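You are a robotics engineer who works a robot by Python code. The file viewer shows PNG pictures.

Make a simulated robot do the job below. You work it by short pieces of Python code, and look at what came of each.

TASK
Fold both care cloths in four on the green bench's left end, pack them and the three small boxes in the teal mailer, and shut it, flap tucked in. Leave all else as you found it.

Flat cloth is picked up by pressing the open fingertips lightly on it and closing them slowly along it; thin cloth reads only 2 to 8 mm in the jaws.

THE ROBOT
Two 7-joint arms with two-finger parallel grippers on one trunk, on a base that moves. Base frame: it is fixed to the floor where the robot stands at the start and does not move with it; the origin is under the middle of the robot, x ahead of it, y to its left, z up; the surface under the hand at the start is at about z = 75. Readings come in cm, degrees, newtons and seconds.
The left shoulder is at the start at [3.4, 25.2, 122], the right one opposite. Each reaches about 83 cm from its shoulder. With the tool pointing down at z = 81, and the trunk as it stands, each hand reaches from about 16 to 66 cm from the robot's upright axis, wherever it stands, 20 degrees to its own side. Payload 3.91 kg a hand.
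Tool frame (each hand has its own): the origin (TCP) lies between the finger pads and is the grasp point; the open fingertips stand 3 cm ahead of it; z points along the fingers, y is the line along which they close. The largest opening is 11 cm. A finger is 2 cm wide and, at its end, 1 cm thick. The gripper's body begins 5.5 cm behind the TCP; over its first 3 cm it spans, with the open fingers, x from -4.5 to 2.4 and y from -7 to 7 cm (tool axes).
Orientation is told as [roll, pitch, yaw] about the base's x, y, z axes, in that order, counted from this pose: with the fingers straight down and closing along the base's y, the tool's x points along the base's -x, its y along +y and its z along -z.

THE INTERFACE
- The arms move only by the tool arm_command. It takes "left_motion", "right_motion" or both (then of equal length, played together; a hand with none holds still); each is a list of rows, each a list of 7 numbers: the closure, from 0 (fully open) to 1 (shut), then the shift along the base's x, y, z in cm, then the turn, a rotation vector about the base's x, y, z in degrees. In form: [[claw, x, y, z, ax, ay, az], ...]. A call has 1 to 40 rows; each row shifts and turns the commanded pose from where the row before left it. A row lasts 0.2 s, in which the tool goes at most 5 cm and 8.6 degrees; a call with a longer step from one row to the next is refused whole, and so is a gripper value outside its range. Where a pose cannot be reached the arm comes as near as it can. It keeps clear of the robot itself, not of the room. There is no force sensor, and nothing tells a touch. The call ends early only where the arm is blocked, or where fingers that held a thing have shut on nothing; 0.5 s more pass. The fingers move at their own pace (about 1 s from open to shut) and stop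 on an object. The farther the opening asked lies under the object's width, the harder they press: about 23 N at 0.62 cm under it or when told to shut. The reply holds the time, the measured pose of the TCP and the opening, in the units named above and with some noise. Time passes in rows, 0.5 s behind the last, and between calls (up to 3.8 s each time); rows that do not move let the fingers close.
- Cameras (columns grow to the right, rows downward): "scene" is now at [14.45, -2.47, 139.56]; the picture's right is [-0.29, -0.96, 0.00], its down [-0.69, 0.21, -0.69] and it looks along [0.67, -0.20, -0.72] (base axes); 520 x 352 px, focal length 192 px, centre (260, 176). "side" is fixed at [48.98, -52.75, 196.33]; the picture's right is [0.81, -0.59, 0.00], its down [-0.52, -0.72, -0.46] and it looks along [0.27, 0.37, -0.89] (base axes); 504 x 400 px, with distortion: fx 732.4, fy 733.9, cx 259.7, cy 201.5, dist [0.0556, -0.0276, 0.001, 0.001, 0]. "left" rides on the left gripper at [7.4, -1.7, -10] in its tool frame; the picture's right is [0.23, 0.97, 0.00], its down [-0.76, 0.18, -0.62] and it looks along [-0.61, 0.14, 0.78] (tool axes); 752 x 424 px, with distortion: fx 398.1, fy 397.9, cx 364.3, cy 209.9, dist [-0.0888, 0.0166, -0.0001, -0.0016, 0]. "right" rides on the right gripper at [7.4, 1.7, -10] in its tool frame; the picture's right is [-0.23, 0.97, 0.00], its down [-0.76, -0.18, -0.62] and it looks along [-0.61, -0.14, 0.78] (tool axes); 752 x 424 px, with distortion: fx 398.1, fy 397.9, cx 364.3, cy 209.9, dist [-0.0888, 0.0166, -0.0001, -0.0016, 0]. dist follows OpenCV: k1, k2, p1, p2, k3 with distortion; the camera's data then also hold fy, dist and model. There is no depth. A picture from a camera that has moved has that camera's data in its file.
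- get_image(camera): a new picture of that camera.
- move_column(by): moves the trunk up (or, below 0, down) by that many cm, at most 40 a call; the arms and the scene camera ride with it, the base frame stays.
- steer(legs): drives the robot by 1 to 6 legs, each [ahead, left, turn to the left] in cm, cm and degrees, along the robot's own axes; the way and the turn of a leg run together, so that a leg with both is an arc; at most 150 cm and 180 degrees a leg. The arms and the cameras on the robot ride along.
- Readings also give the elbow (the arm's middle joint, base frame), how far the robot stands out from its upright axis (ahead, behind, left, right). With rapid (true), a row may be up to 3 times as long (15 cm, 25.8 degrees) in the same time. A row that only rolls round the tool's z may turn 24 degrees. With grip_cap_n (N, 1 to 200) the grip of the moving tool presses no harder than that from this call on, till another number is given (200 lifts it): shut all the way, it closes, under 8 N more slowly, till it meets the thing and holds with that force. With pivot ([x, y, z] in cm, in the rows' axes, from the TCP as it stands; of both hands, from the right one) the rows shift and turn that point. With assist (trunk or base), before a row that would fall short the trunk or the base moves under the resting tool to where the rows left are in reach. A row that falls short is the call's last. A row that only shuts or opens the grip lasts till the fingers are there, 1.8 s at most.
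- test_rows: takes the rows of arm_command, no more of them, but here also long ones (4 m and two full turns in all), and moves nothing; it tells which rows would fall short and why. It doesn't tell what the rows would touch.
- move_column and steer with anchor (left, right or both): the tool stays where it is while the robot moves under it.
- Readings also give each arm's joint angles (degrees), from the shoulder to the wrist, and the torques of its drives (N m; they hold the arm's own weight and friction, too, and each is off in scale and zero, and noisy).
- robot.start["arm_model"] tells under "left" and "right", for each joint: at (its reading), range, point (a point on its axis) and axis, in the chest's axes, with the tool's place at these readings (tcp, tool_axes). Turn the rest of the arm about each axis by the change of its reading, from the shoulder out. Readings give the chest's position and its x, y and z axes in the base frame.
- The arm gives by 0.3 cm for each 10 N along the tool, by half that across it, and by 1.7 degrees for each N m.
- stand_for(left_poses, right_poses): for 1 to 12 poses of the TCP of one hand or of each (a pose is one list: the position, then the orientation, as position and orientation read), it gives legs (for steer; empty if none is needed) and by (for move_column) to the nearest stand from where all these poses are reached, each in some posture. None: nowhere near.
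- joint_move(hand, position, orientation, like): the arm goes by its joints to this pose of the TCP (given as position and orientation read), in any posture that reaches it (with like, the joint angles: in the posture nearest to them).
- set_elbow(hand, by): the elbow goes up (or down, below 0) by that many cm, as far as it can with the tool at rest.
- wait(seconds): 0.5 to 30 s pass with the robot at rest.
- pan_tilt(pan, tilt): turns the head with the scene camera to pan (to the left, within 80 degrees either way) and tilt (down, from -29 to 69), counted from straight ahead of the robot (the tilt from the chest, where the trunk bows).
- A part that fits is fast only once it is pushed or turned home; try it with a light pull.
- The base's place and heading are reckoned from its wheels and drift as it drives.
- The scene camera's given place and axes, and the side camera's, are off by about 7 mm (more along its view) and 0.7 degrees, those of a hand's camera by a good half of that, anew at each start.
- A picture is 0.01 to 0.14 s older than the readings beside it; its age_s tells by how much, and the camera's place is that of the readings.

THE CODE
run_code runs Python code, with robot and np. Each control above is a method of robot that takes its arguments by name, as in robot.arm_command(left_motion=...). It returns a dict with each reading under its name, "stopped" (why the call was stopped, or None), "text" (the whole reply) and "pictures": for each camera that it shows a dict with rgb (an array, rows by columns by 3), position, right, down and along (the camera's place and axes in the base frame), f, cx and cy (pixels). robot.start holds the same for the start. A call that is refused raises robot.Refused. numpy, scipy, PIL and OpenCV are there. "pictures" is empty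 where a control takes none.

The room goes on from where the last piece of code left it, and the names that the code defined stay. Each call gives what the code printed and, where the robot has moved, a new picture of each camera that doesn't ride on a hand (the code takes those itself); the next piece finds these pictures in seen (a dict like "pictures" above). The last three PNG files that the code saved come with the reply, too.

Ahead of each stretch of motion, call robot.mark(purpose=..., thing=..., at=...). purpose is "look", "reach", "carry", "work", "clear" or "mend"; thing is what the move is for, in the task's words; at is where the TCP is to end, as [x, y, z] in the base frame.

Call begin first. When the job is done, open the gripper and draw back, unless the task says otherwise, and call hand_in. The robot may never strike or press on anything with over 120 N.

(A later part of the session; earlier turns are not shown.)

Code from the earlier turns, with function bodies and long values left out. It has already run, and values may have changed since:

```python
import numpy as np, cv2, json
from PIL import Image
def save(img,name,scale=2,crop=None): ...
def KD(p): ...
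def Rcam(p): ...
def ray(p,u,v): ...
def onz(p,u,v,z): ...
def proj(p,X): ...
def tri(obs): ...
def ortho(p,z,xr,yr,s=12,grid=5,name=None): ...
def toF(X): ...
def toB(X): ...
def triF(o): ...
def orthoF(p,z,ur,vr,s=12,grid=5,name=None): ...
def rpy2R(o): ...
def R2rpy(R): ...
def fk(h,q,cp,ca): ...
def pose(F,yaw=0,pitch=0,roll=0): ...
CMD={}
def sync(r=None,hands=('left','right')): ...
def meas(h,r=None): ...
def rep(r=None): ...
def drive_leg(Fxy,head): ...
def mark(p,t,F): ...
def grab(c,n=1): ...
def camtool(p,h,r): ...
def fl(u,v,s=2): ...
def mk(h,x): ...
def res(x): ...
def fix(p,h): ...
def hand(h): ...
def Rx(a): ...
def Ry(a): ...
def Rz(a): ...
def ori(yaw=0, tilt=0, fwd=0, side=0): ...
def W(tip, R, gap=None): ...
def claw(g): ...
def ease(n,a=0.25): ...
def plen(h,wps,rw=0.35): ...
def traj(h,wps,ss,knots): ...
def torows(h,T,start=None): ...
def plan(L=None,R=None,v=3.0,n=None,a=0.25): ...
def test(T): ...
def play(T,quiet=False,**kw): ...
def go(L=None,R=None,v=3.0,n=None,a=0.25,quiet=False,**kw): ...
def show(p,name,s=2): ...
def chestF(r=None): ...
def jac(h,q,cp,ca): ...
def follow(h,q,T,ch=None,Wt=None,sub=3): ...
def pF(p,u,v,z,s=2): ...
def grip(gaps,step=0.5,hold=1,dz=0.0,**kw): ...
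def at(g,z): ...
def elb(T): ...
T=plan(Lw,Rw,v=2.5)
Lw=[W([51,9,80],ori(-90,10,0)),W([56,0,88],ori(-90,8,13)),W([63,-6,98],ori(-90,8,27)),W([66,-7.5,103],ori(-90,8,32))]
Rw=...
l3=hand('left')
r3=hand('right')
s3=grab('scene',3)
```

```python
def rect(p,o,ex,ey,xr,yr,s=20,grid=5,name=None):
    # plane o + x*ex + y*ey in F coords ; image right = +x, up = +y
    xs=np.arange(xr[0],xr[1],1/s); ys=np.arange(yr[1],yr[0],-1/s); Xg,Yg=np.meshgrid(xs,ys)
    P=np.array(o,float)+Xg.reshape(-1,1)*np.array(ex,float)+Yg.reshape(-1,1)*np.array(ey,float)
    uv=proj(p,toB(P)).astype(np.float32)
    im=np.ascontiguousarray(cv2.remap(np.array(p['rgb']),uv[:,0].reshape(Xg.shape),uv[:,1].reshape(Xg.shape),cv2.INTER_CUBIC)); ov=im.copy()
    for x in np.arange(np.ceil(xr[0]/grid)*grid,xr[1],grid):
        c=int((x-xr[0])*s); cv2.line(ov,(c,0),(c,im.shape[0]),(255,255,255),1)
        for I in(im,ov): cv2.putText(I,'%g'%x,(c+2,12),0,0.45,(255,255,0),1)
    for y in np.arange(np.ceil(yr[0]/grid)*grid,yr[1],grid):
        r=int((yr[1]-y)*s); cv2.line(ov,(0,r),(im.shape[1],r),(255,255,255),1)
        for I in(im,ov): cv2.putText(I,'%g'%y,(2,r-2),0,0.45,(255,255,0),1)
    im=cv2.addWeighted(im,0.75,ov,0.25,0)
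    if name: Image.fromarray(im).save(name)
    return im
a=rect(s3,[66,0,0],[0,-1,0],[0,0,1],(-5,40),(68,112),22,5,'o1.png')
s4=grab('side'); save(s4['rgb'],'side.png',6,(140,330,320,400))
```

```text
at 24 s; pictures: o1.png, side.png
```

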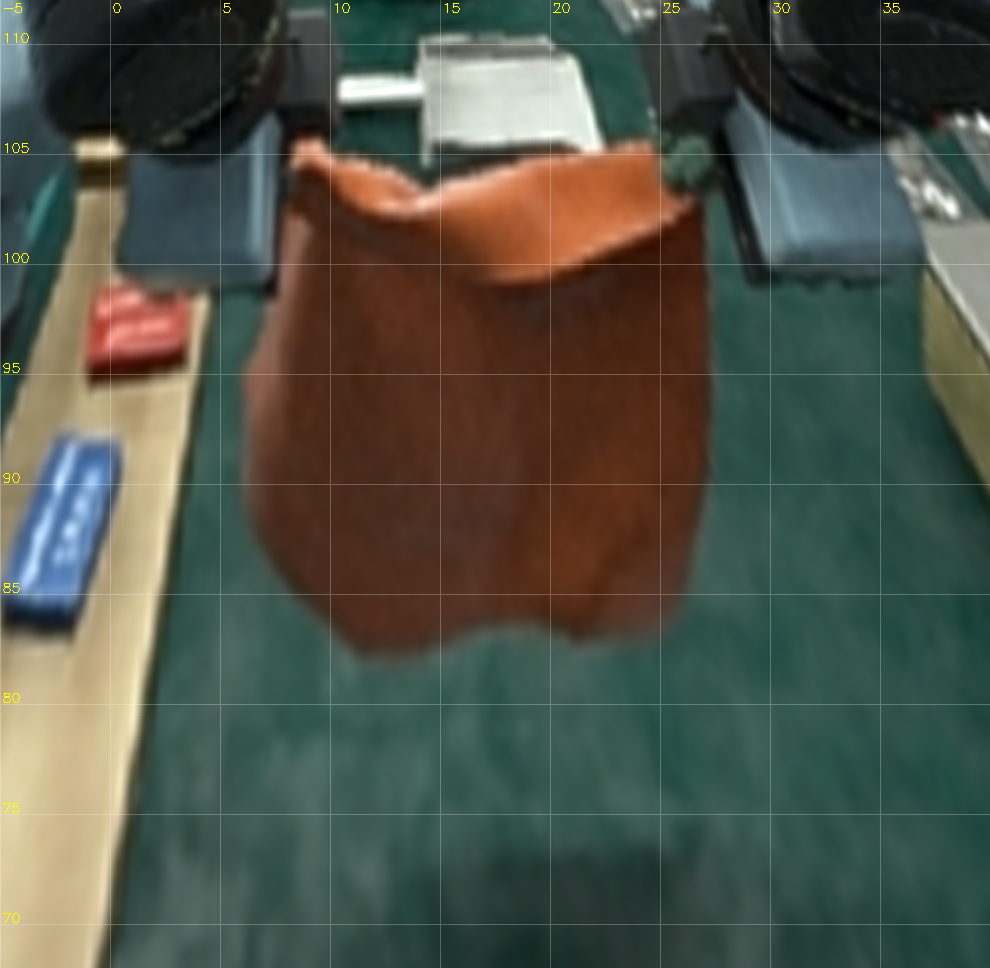

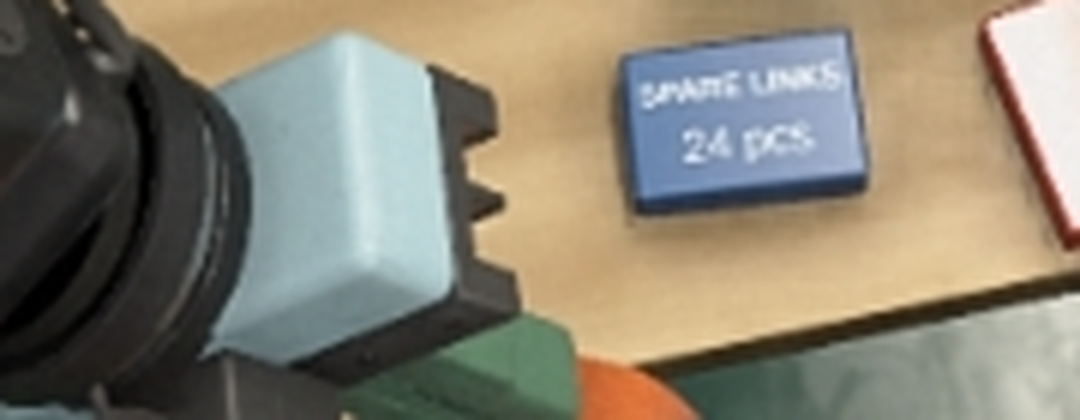

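```python
OFF=np.array([0.8,0,0.3])
def both(path,vc,half,tilt=8):
    L=[W([u,vc+half,z],ori(-90,tilt,f)) for u,z,f in path]; R=[W(np.array([u,vc-half,z])+OFF,ori(90,tilt,f)) for u,z,f in path]; return L,R
Lw,Rw=both([(60,98,30),(60.5,93.5,28),(66,89,26),(74,86,26)],-17,10.2)
T=plan(Lw,Rw,v=1.8); test(T); 
mark('work','orange care cloth',Lw[-1][0])
play(T)
def look(sc=True):
    global l3,r3,s3
    l3=hand('left');show(l3,'left.png'); r3=hand('right');show(r3,'right.png')
    if sc: s3=grab('scene',3); save(s3['rgb'],'scene.png',5,(190,110,410,310))
look()
```

```text
test 20 rows: every row is in reach
l tcp [72.61 -6.37 88.63] tip [73.92 -6.79 85.96] err [-0.08  0.01 -0.04] [-0.1 -0.1  0.1] gap 0.23 elb [ 44.  19. 102.] q [ 67  15 -59  81  34 -77 -39]
r tcp [ 73.4  -27.55  89.04] tip [ 74.71 -27.12  86.38] err [-0.1   0.07  0.07] [ 0.2 -0.2 -0.1] gap 0.19 elb [ 44. -52. 110.] q [ 81  31 -80  84  52 -63 -35]
t 28.6 base [ 13.51 -12.3 ] -0.4 chest [ 15.11 -12.22 122.62] pitch 16.3 out [63.0, 28.0, 39.0, 47.0]
NOTE ["left joints allow a turn about the tool's z of: [160.0, -180.0]", "right joints allow a turn about the tool's z of: [260.0, -150.0]"]
at 29 s; pictures: scene, side, left.png, right.png, scene.png
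```

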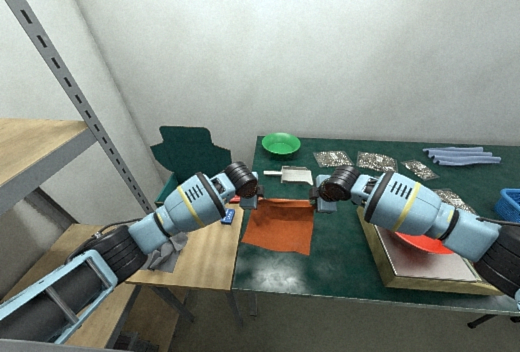

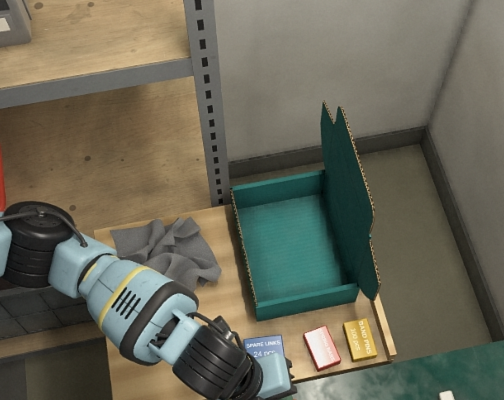

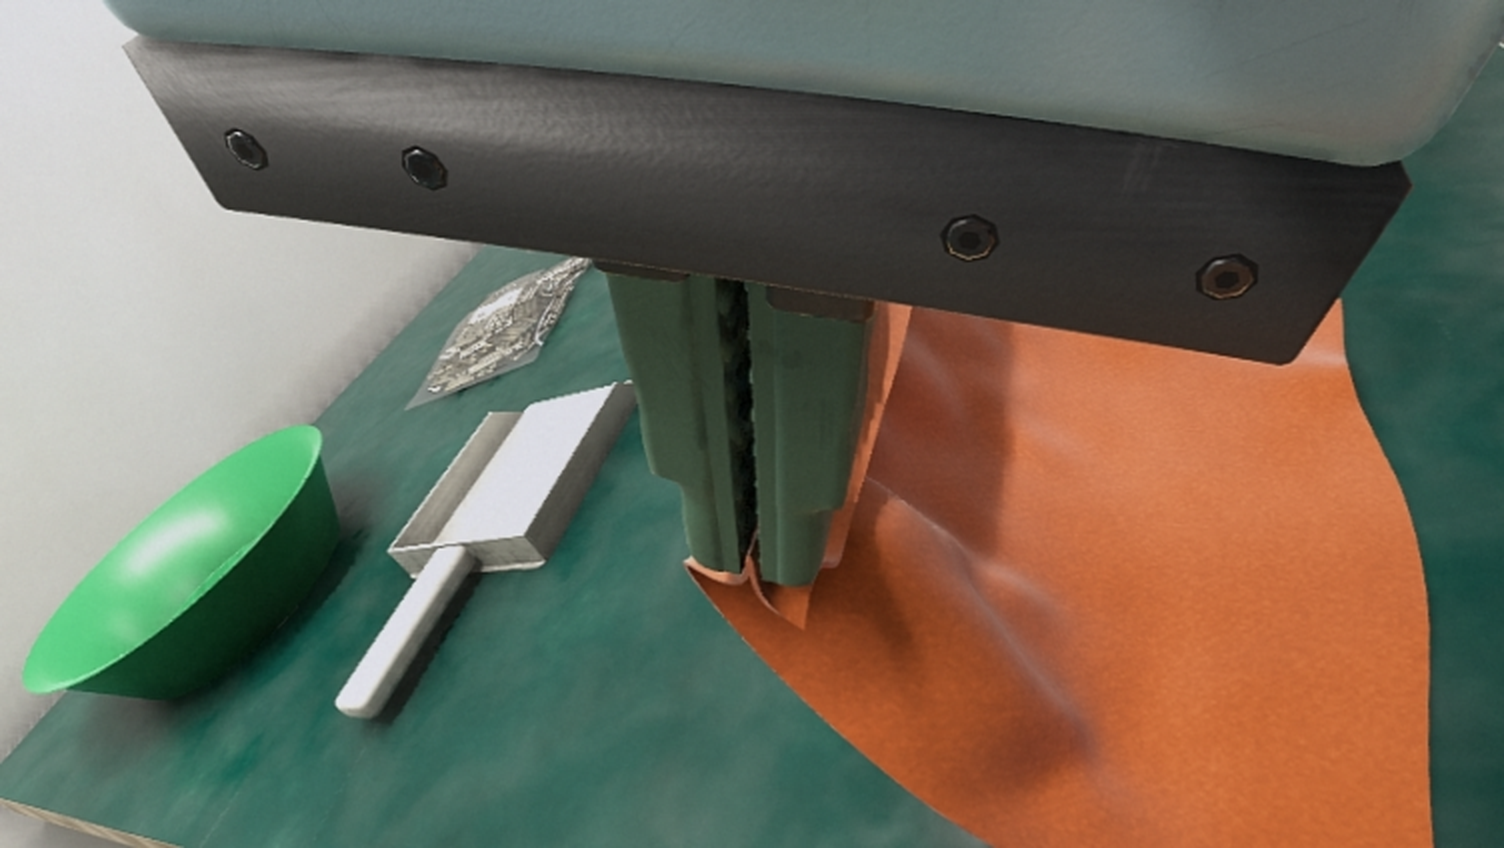

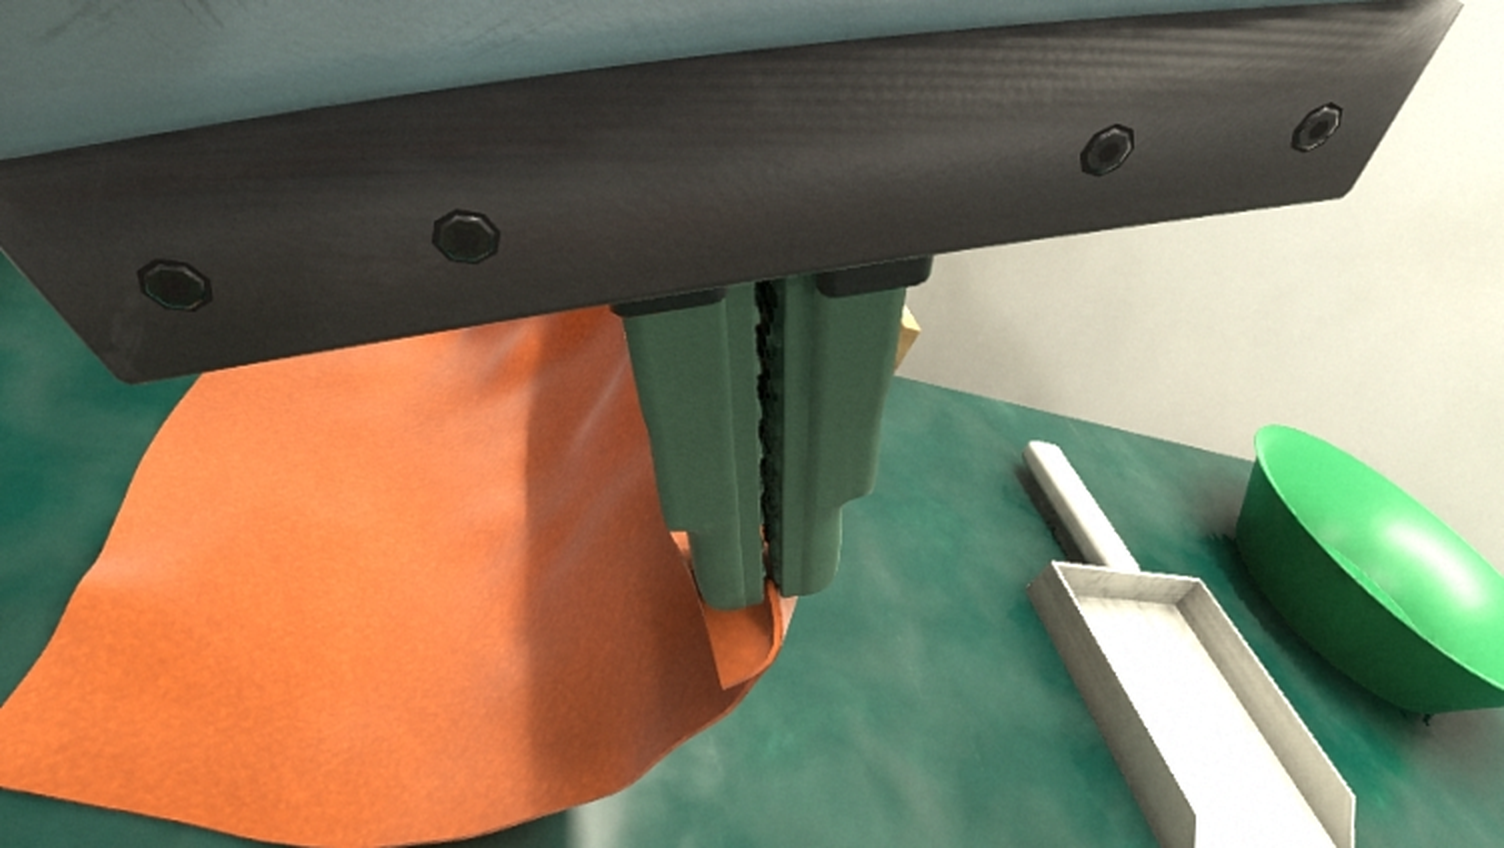

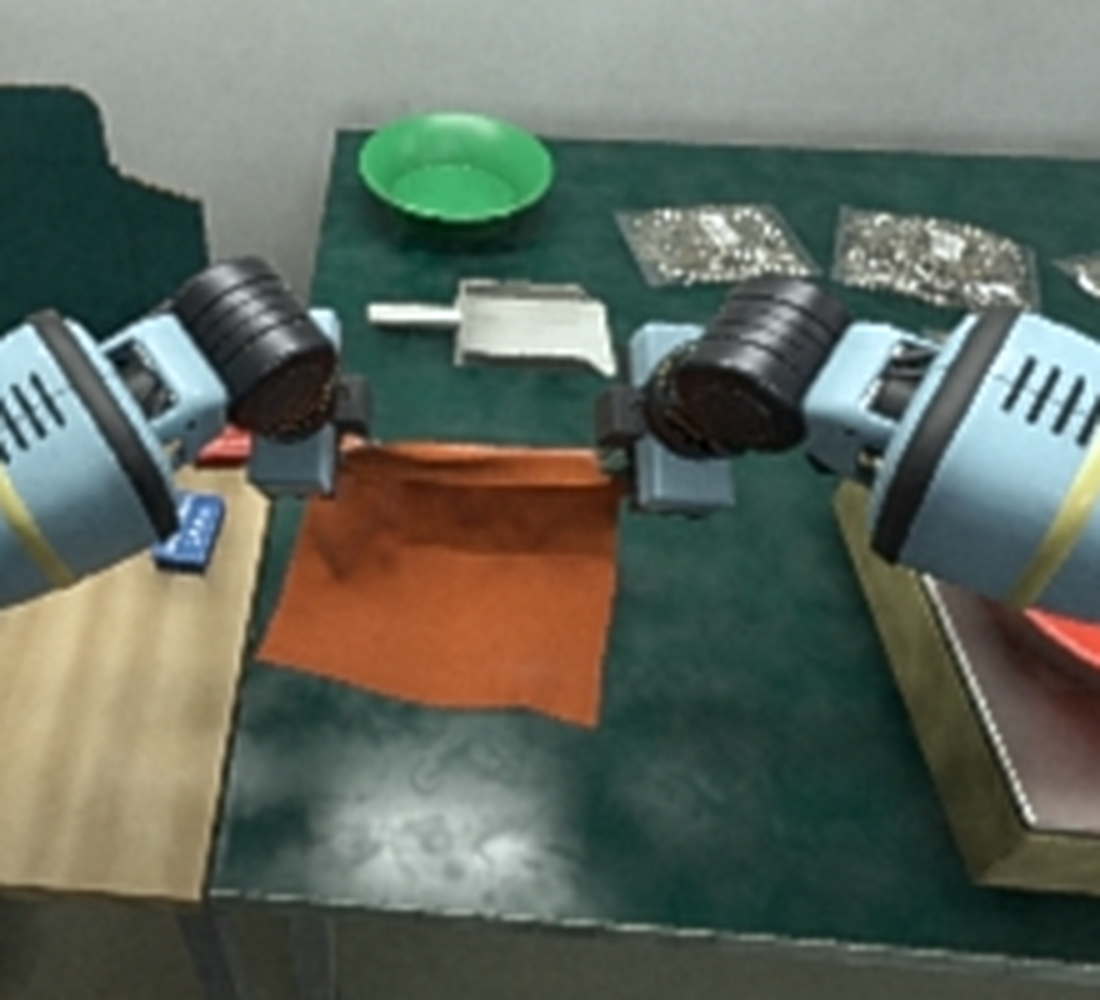

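```python
a=orthoF(s3,75,(50,95),(-40,8),22,5,'o1.png')
a=orthoF(r3,75.3,(50,85),(-35,5),24,5,'o2.png')
a=orthoF(l3,75.0,(50,85),(-35,5),24,5,'o3.png')
print(toF(onz(s3,190+255/5,110+657/5,75)),toF(onz(s3,190+598/5,110+728/5,75)))
```

```text
[64.34 -1.77 75.  ] [ 60.88 -26.38  75.  ]
at 29 s; pictures: o1.png, o2.png, o3.png
```

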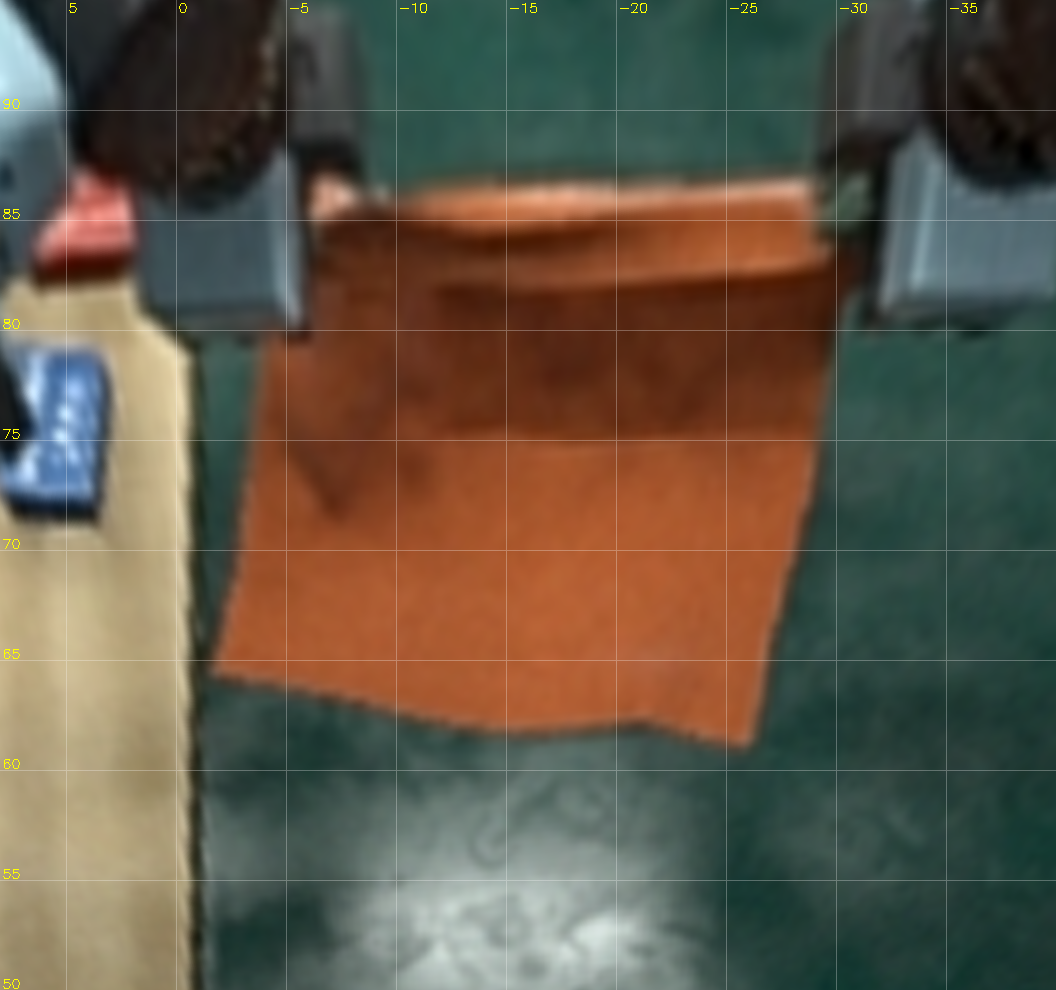

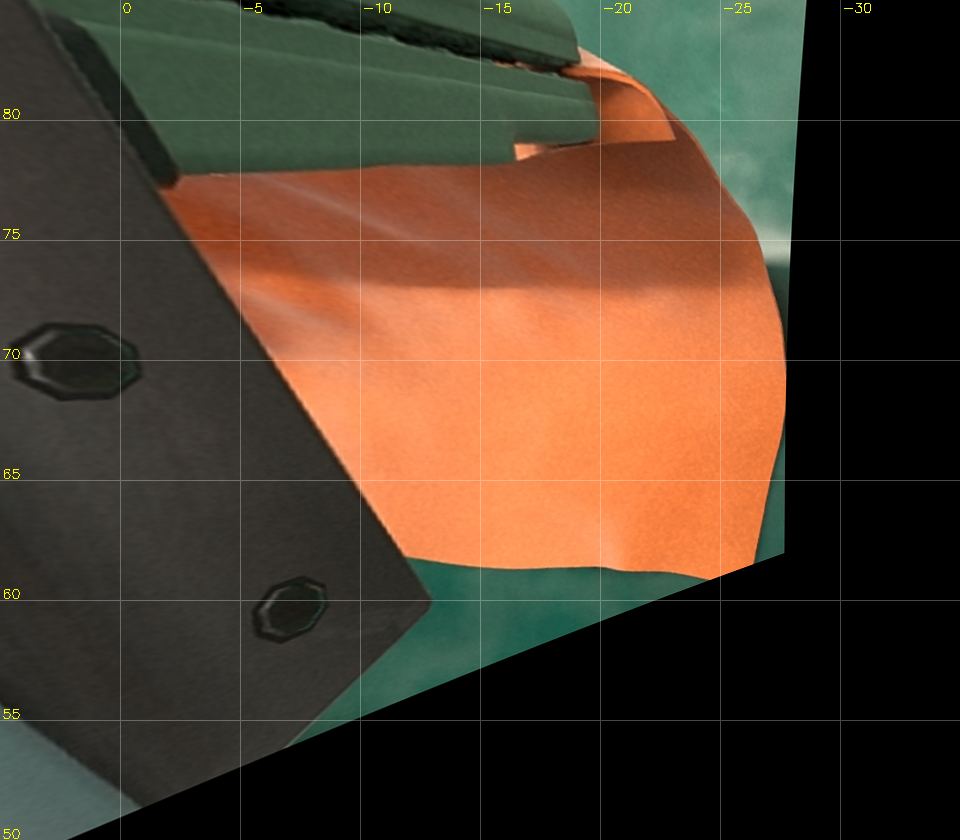

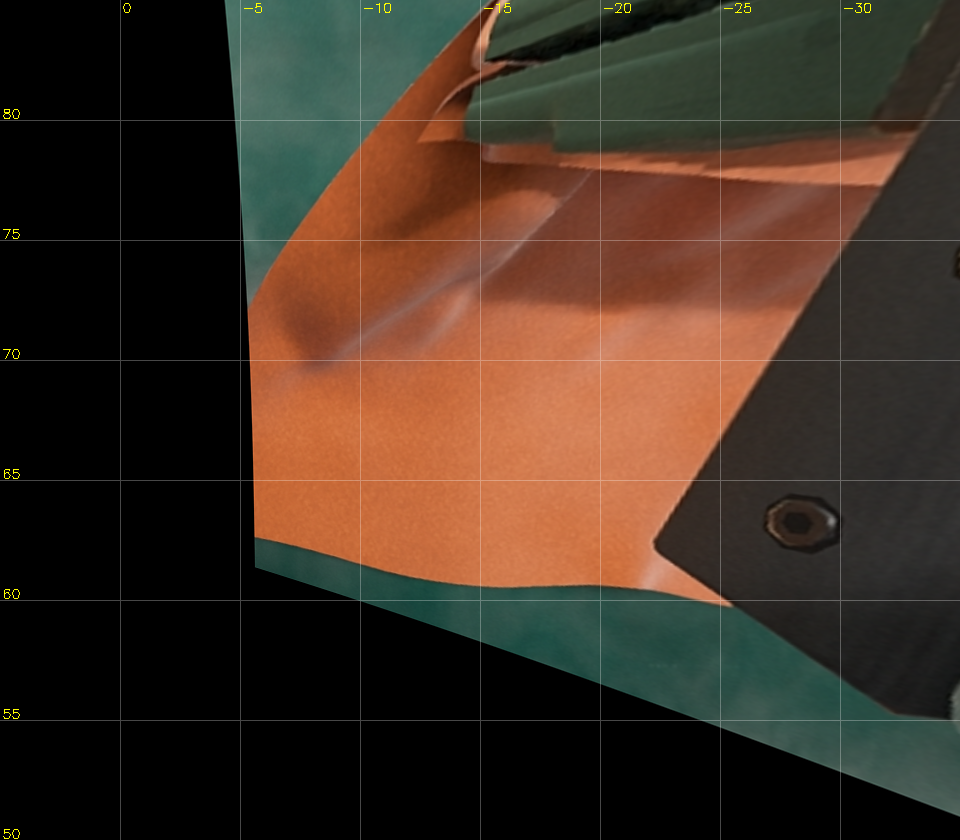

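```python
Lw,Rw=both([(78,84.5,31),(83.5,82.5,38)],-17.6,10.9)
Lw=[(w[0]+np.array([-0.5,0,0]),w[1],w[2]) for w in Lw]
T=plan(Lw,Rw,v=1.5); test(T); elb(T)
mark('work','orange care cloth',Lw[-1][0])
play(T)
look(); a=orthoF(s3,75,(55,95),(-40,8),22,5,'scene.png')
```

```text
test 9 rows: every row is in reach
l 0 elb [ 44.  19. 103.] wr [ 65.  -4. 105.] q [ 67.  15. -59.  80.  34. -76. -40.] e 0.0
l 1 elb [ 44.  19. 103.] wr [ 65.  -4. 105.] q [ 67.  15. -59.  78.  33. -74. -40.] e 0.0
l 3 elb [ 44.  18. 103.] wr [ 66.  -4. 103.] q [ 68.  13. -60.  73.  30. -68. -41.] e 0.0
l 4 elb [ 44.  17. 103.] wr [ 67.  -4. 102.] q [ 68.  12. -60.  70.  29. -65. -42.] e 0.0
l 5 elb [ 44.  16. 103.] wr [ 68.  -4. 102.] q [ 68.  11. -60.  66.  28. -62. -43.] e 0.0
l 7 elb [ 45.  15. 103.] wr [ 69.  -4. 100.] q [ 69.   8. -60.  58.  27. -55. -44.] e 0.0
l 8 elb [ 45.  15. 103.] wr [ 70.  -4. 100.] q [ 70.   8. -60.  56.  26. -53. -45.] e 0.0
r 0 elb [ 44. -52. 110.] wr [ 65. -30. 106.] q [ 81.  31. -80.  83.  52. -62. -36.] e 0.0
r 1 elb [ 44. -52. 110.] wr [ 66. -31. 105.] q [ 81.  31. -80.  81.  51. -60. -37.] e 0.0
r 3 elb [ 44. -51. 109.] wr [ 68. -32. 103.] q [ 80.  29. -80.  75.  50. -55. -39.] e 0.0
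r 4 elb [ 45. -50. 109.] wr [ 68. -32. 103.] q [ 80.  27. -80.  72.  49. -52. -40.] e 0.0
r 5 elb [ 45. -49. 108.] wr [ 69. -32. 102.] q [ 80.  26. -80.  68.  48. -49. -41.] e 0.0
r 7 elb [ 45. -48. 108.] wr [ 71. -32. 100.] q [ 79.  22. -80.  61.  47. -44. -44.] e 0.0
r 8 elb [ 45. -47. 108.] wr [ 71. -32. 100.] q [ 79.  22. -80.  59.  46. -43. -44.] e 0.0
l tcp [81.16 -6.58 84.91] tip [82.98 -7.03 82.57] err [-0.01 -0.3   0.07] [-0.4  0.  -0.3] gap 0.23 elb [ 45.  14. 103.] q [ 70   7 -60  56  26 -53 -45]
r tcp [ 82.36 -28.67  85.22] tip [ 84.19 -28.24  82.88] err [-0.11  0.25  0.08] [ 0.  -0.   0.2] gap 0.19 elb [ 45. -47. 108.] q [ 79  22 -79  59  46 -44 -44]
t 30.8 base [ 13.51 -12.3 ] -0.4 chest [ 15.12 -12.21 122.62] pitch 16.3 out [72.0, 28.0, 35.0, 42.0]
NOTE ["left joints allow a turn about the tool's z of: [170.0, -180.0]", "right joints allow a turn about the tool's z of: [270.0, -160.0]"]
at 31 s; pictures: scene, side, left.png, right.png, scene.png
```

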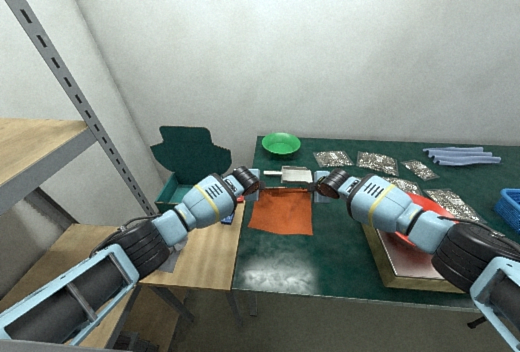

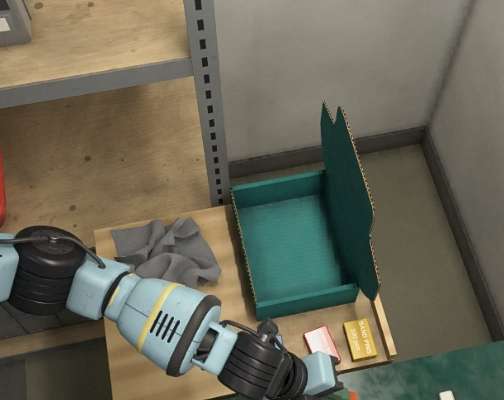

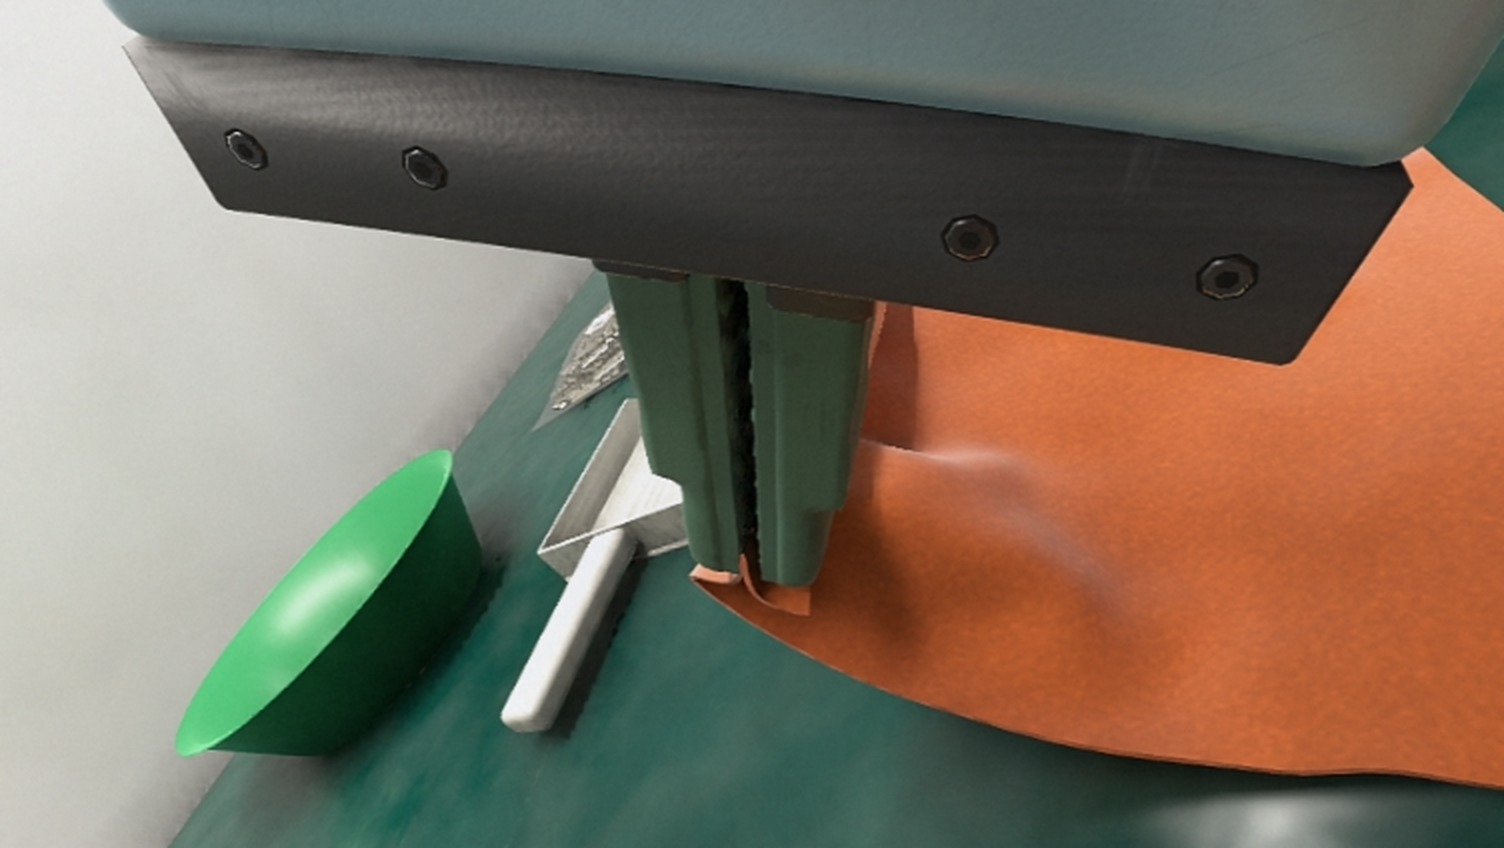

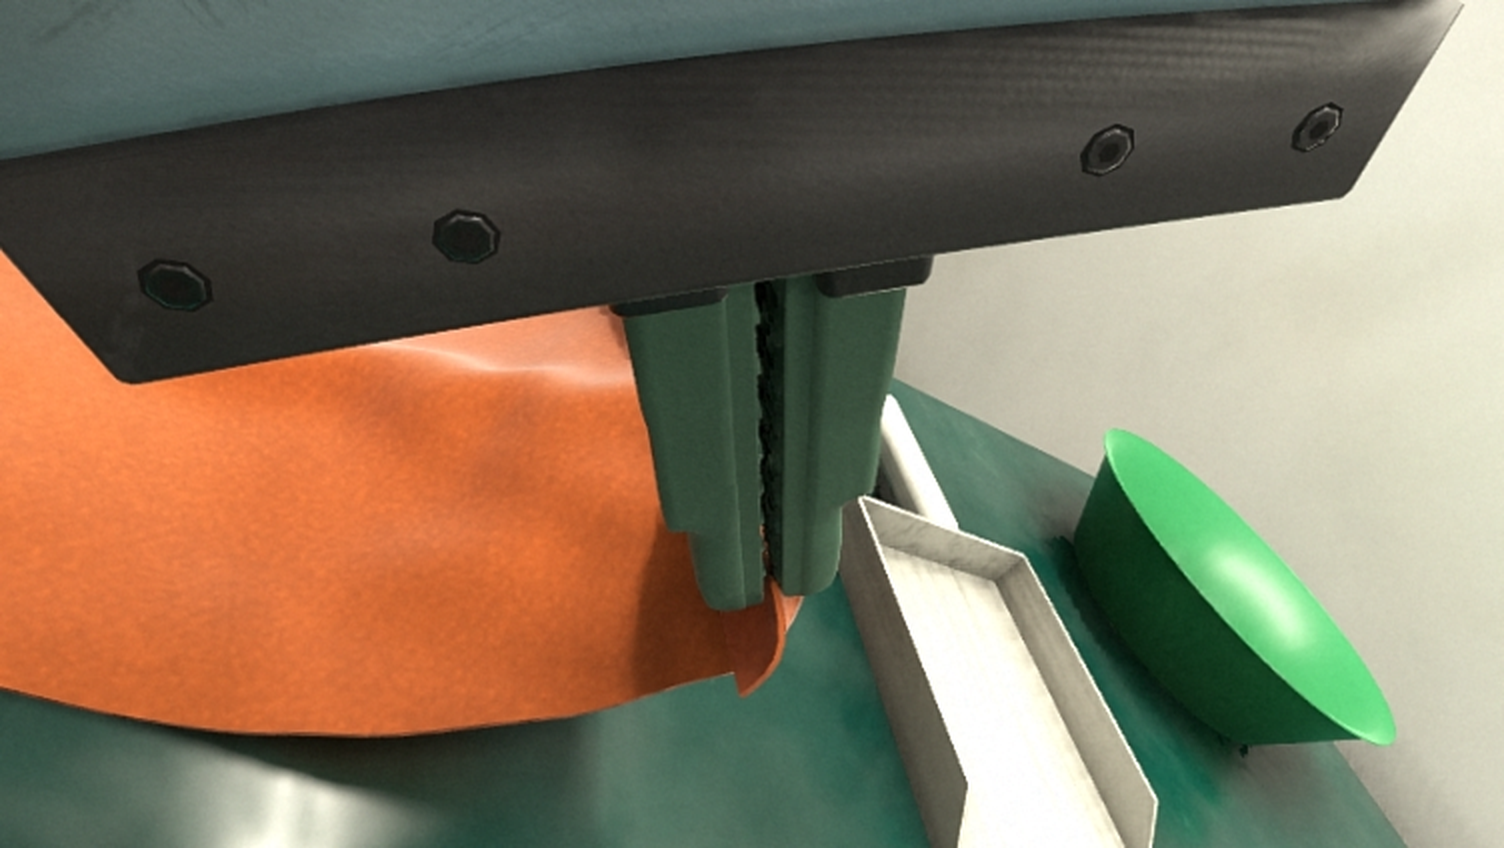

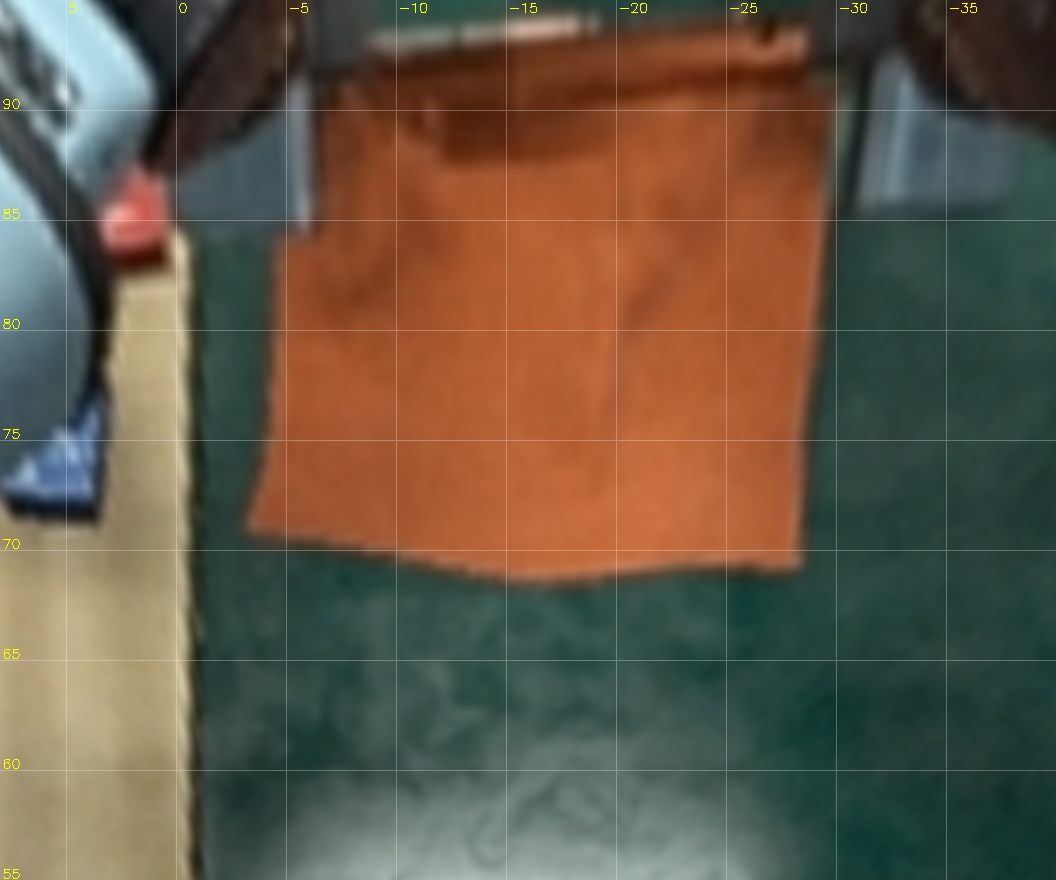

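```python
def pair(pl,pr,f,tilt=8,g=None,yaw=0): return W(pl,ori(-90+yaw,tilt,f),g),W(pr,ori(90+yaw,tilt,f),g)
ws=[pair([80.2,-6.6,83.5],[80.6,-27.4,83.8],32),pair([76,-6.0,82],[75.6,-26.8,82.3],24),pair([73.2,-5.6,78.6],[72.4,-26.4,78.9],17)]
T=plan([w[0] for w in ws],[w[1] for w in ws],v=1.5); test(T)
mark('work','orange care cloth',ws[-1][0][0])
play(T)
look(); a=orthoF(s3,75,(55,95),(-40,8),22,5,'scene.png')
```

```text
test 11 rows: every row is in reach
l tcp [72.29 -5.24 81.43] tip [73.16 -5.65 78.59] err [-0.05 -0.06 -0.01] [ 0.1 -0.1 -0.1] gap 0.23 elb [ 43.  17. 101.] q [ 65  12 -58  68  39 -73 -46]
r tcp [ 71.44 -26.73  81.76] tip [ 72.32 -26.31  78.92] err [-0.09  0.09  0.02] [ 0.1 -0.1 -0.1] gap 0.19 elb [ 44. -50. 107.] q [ 77  27 -81  75  57 -62 -40]
t 33.4 base [ 13.51 -12.3 ] -0.4 chest [ 15.18 -12.2  122.5 ] pitch 16.5 out [63.0, 28.0, 38.0, 45.0]
NOTE ["left joints allow a turn about the tool's z of: [140.0, -220.0]", "right joints allow a turn about the tool's z of: [260.0, -140.0]"]
at 33 s; pictures: scene, side, left.png, right.png, scene.png
```

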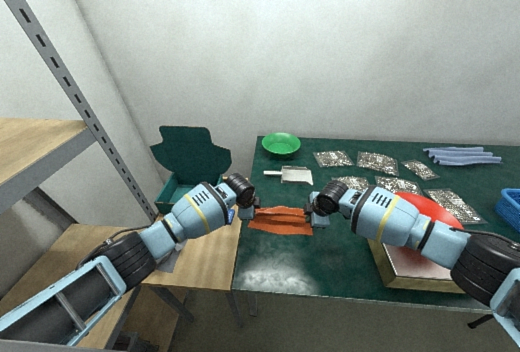

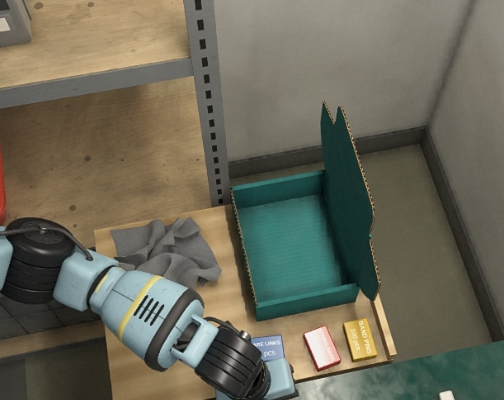

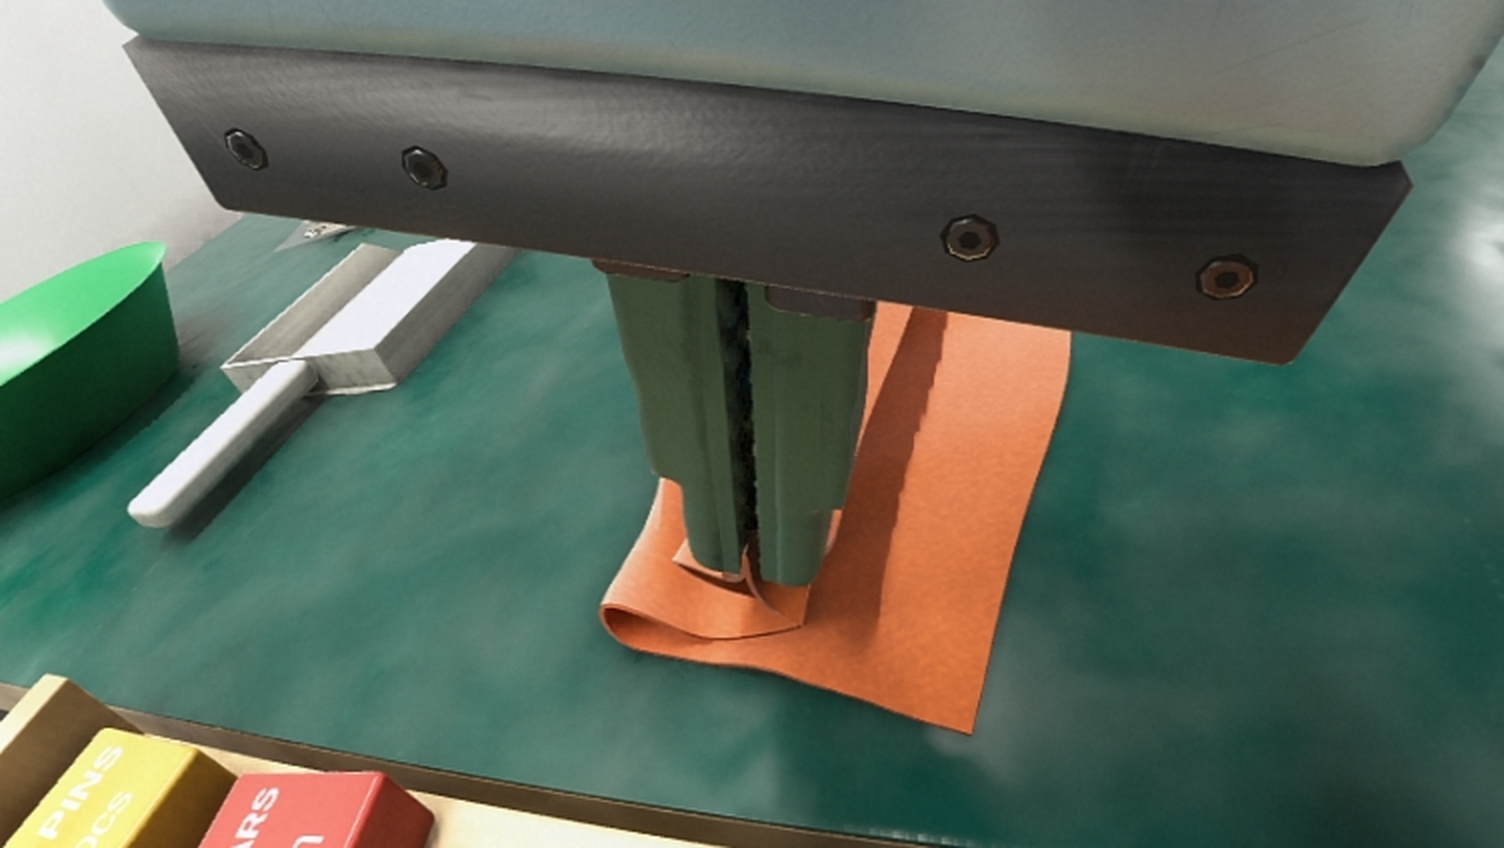

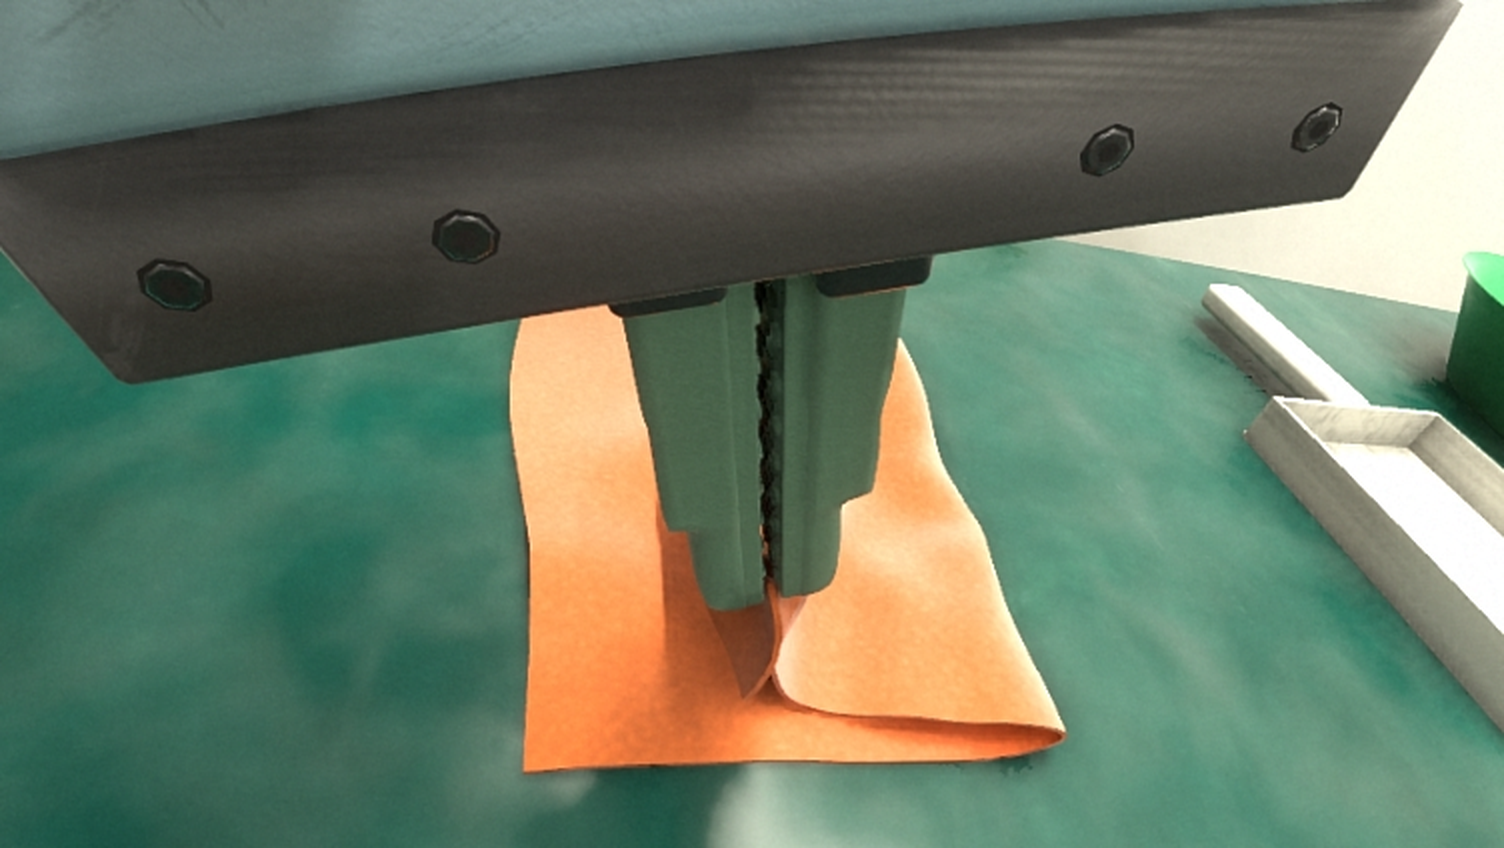

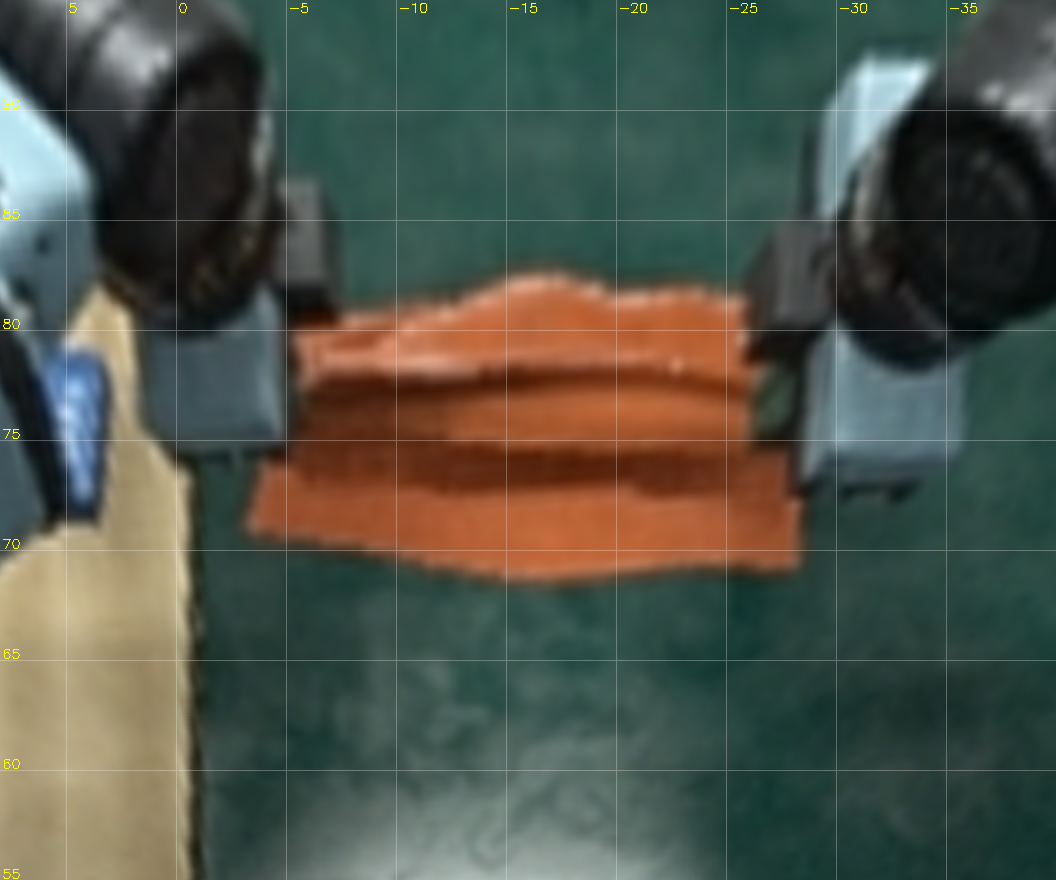

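```python
print('L corner',pF(l3,972,733,75.0),'edge',pF(l3,760,670,75.1),pF(l3,645,652,75.1))
print('R corner',pF(r3,524,772,75.3),'edge',pF(r3,760,763,75.3),pF(r3,990,760,75.3))
a=rect(l3,[0,-4.6,0],[1,0,0],[0,0,1],(66,86),(73,83),60,1,'o1.png')
a=rect(r3,[0,-27.9,0],[1,0,0],[0,0,1],(66,86),(73,83),60,1,'o2.png')
save(l3['rgb'][::-1,::-1],'left.png',7,(285,235,445,345))
```

```text
L corner [69.53 -3.62 75.  ] edge [74.11 -4.68 75.1 ] [77.07 -4.96 75.1 ]
R corner [ 68.39 -28.41  75.3 ] edge [ 72.82 -28.62  75.3 ] [ 77.87 -29.1   75.3 ]
at 33 s; pictures: o1.png, o2.png, left.png
```

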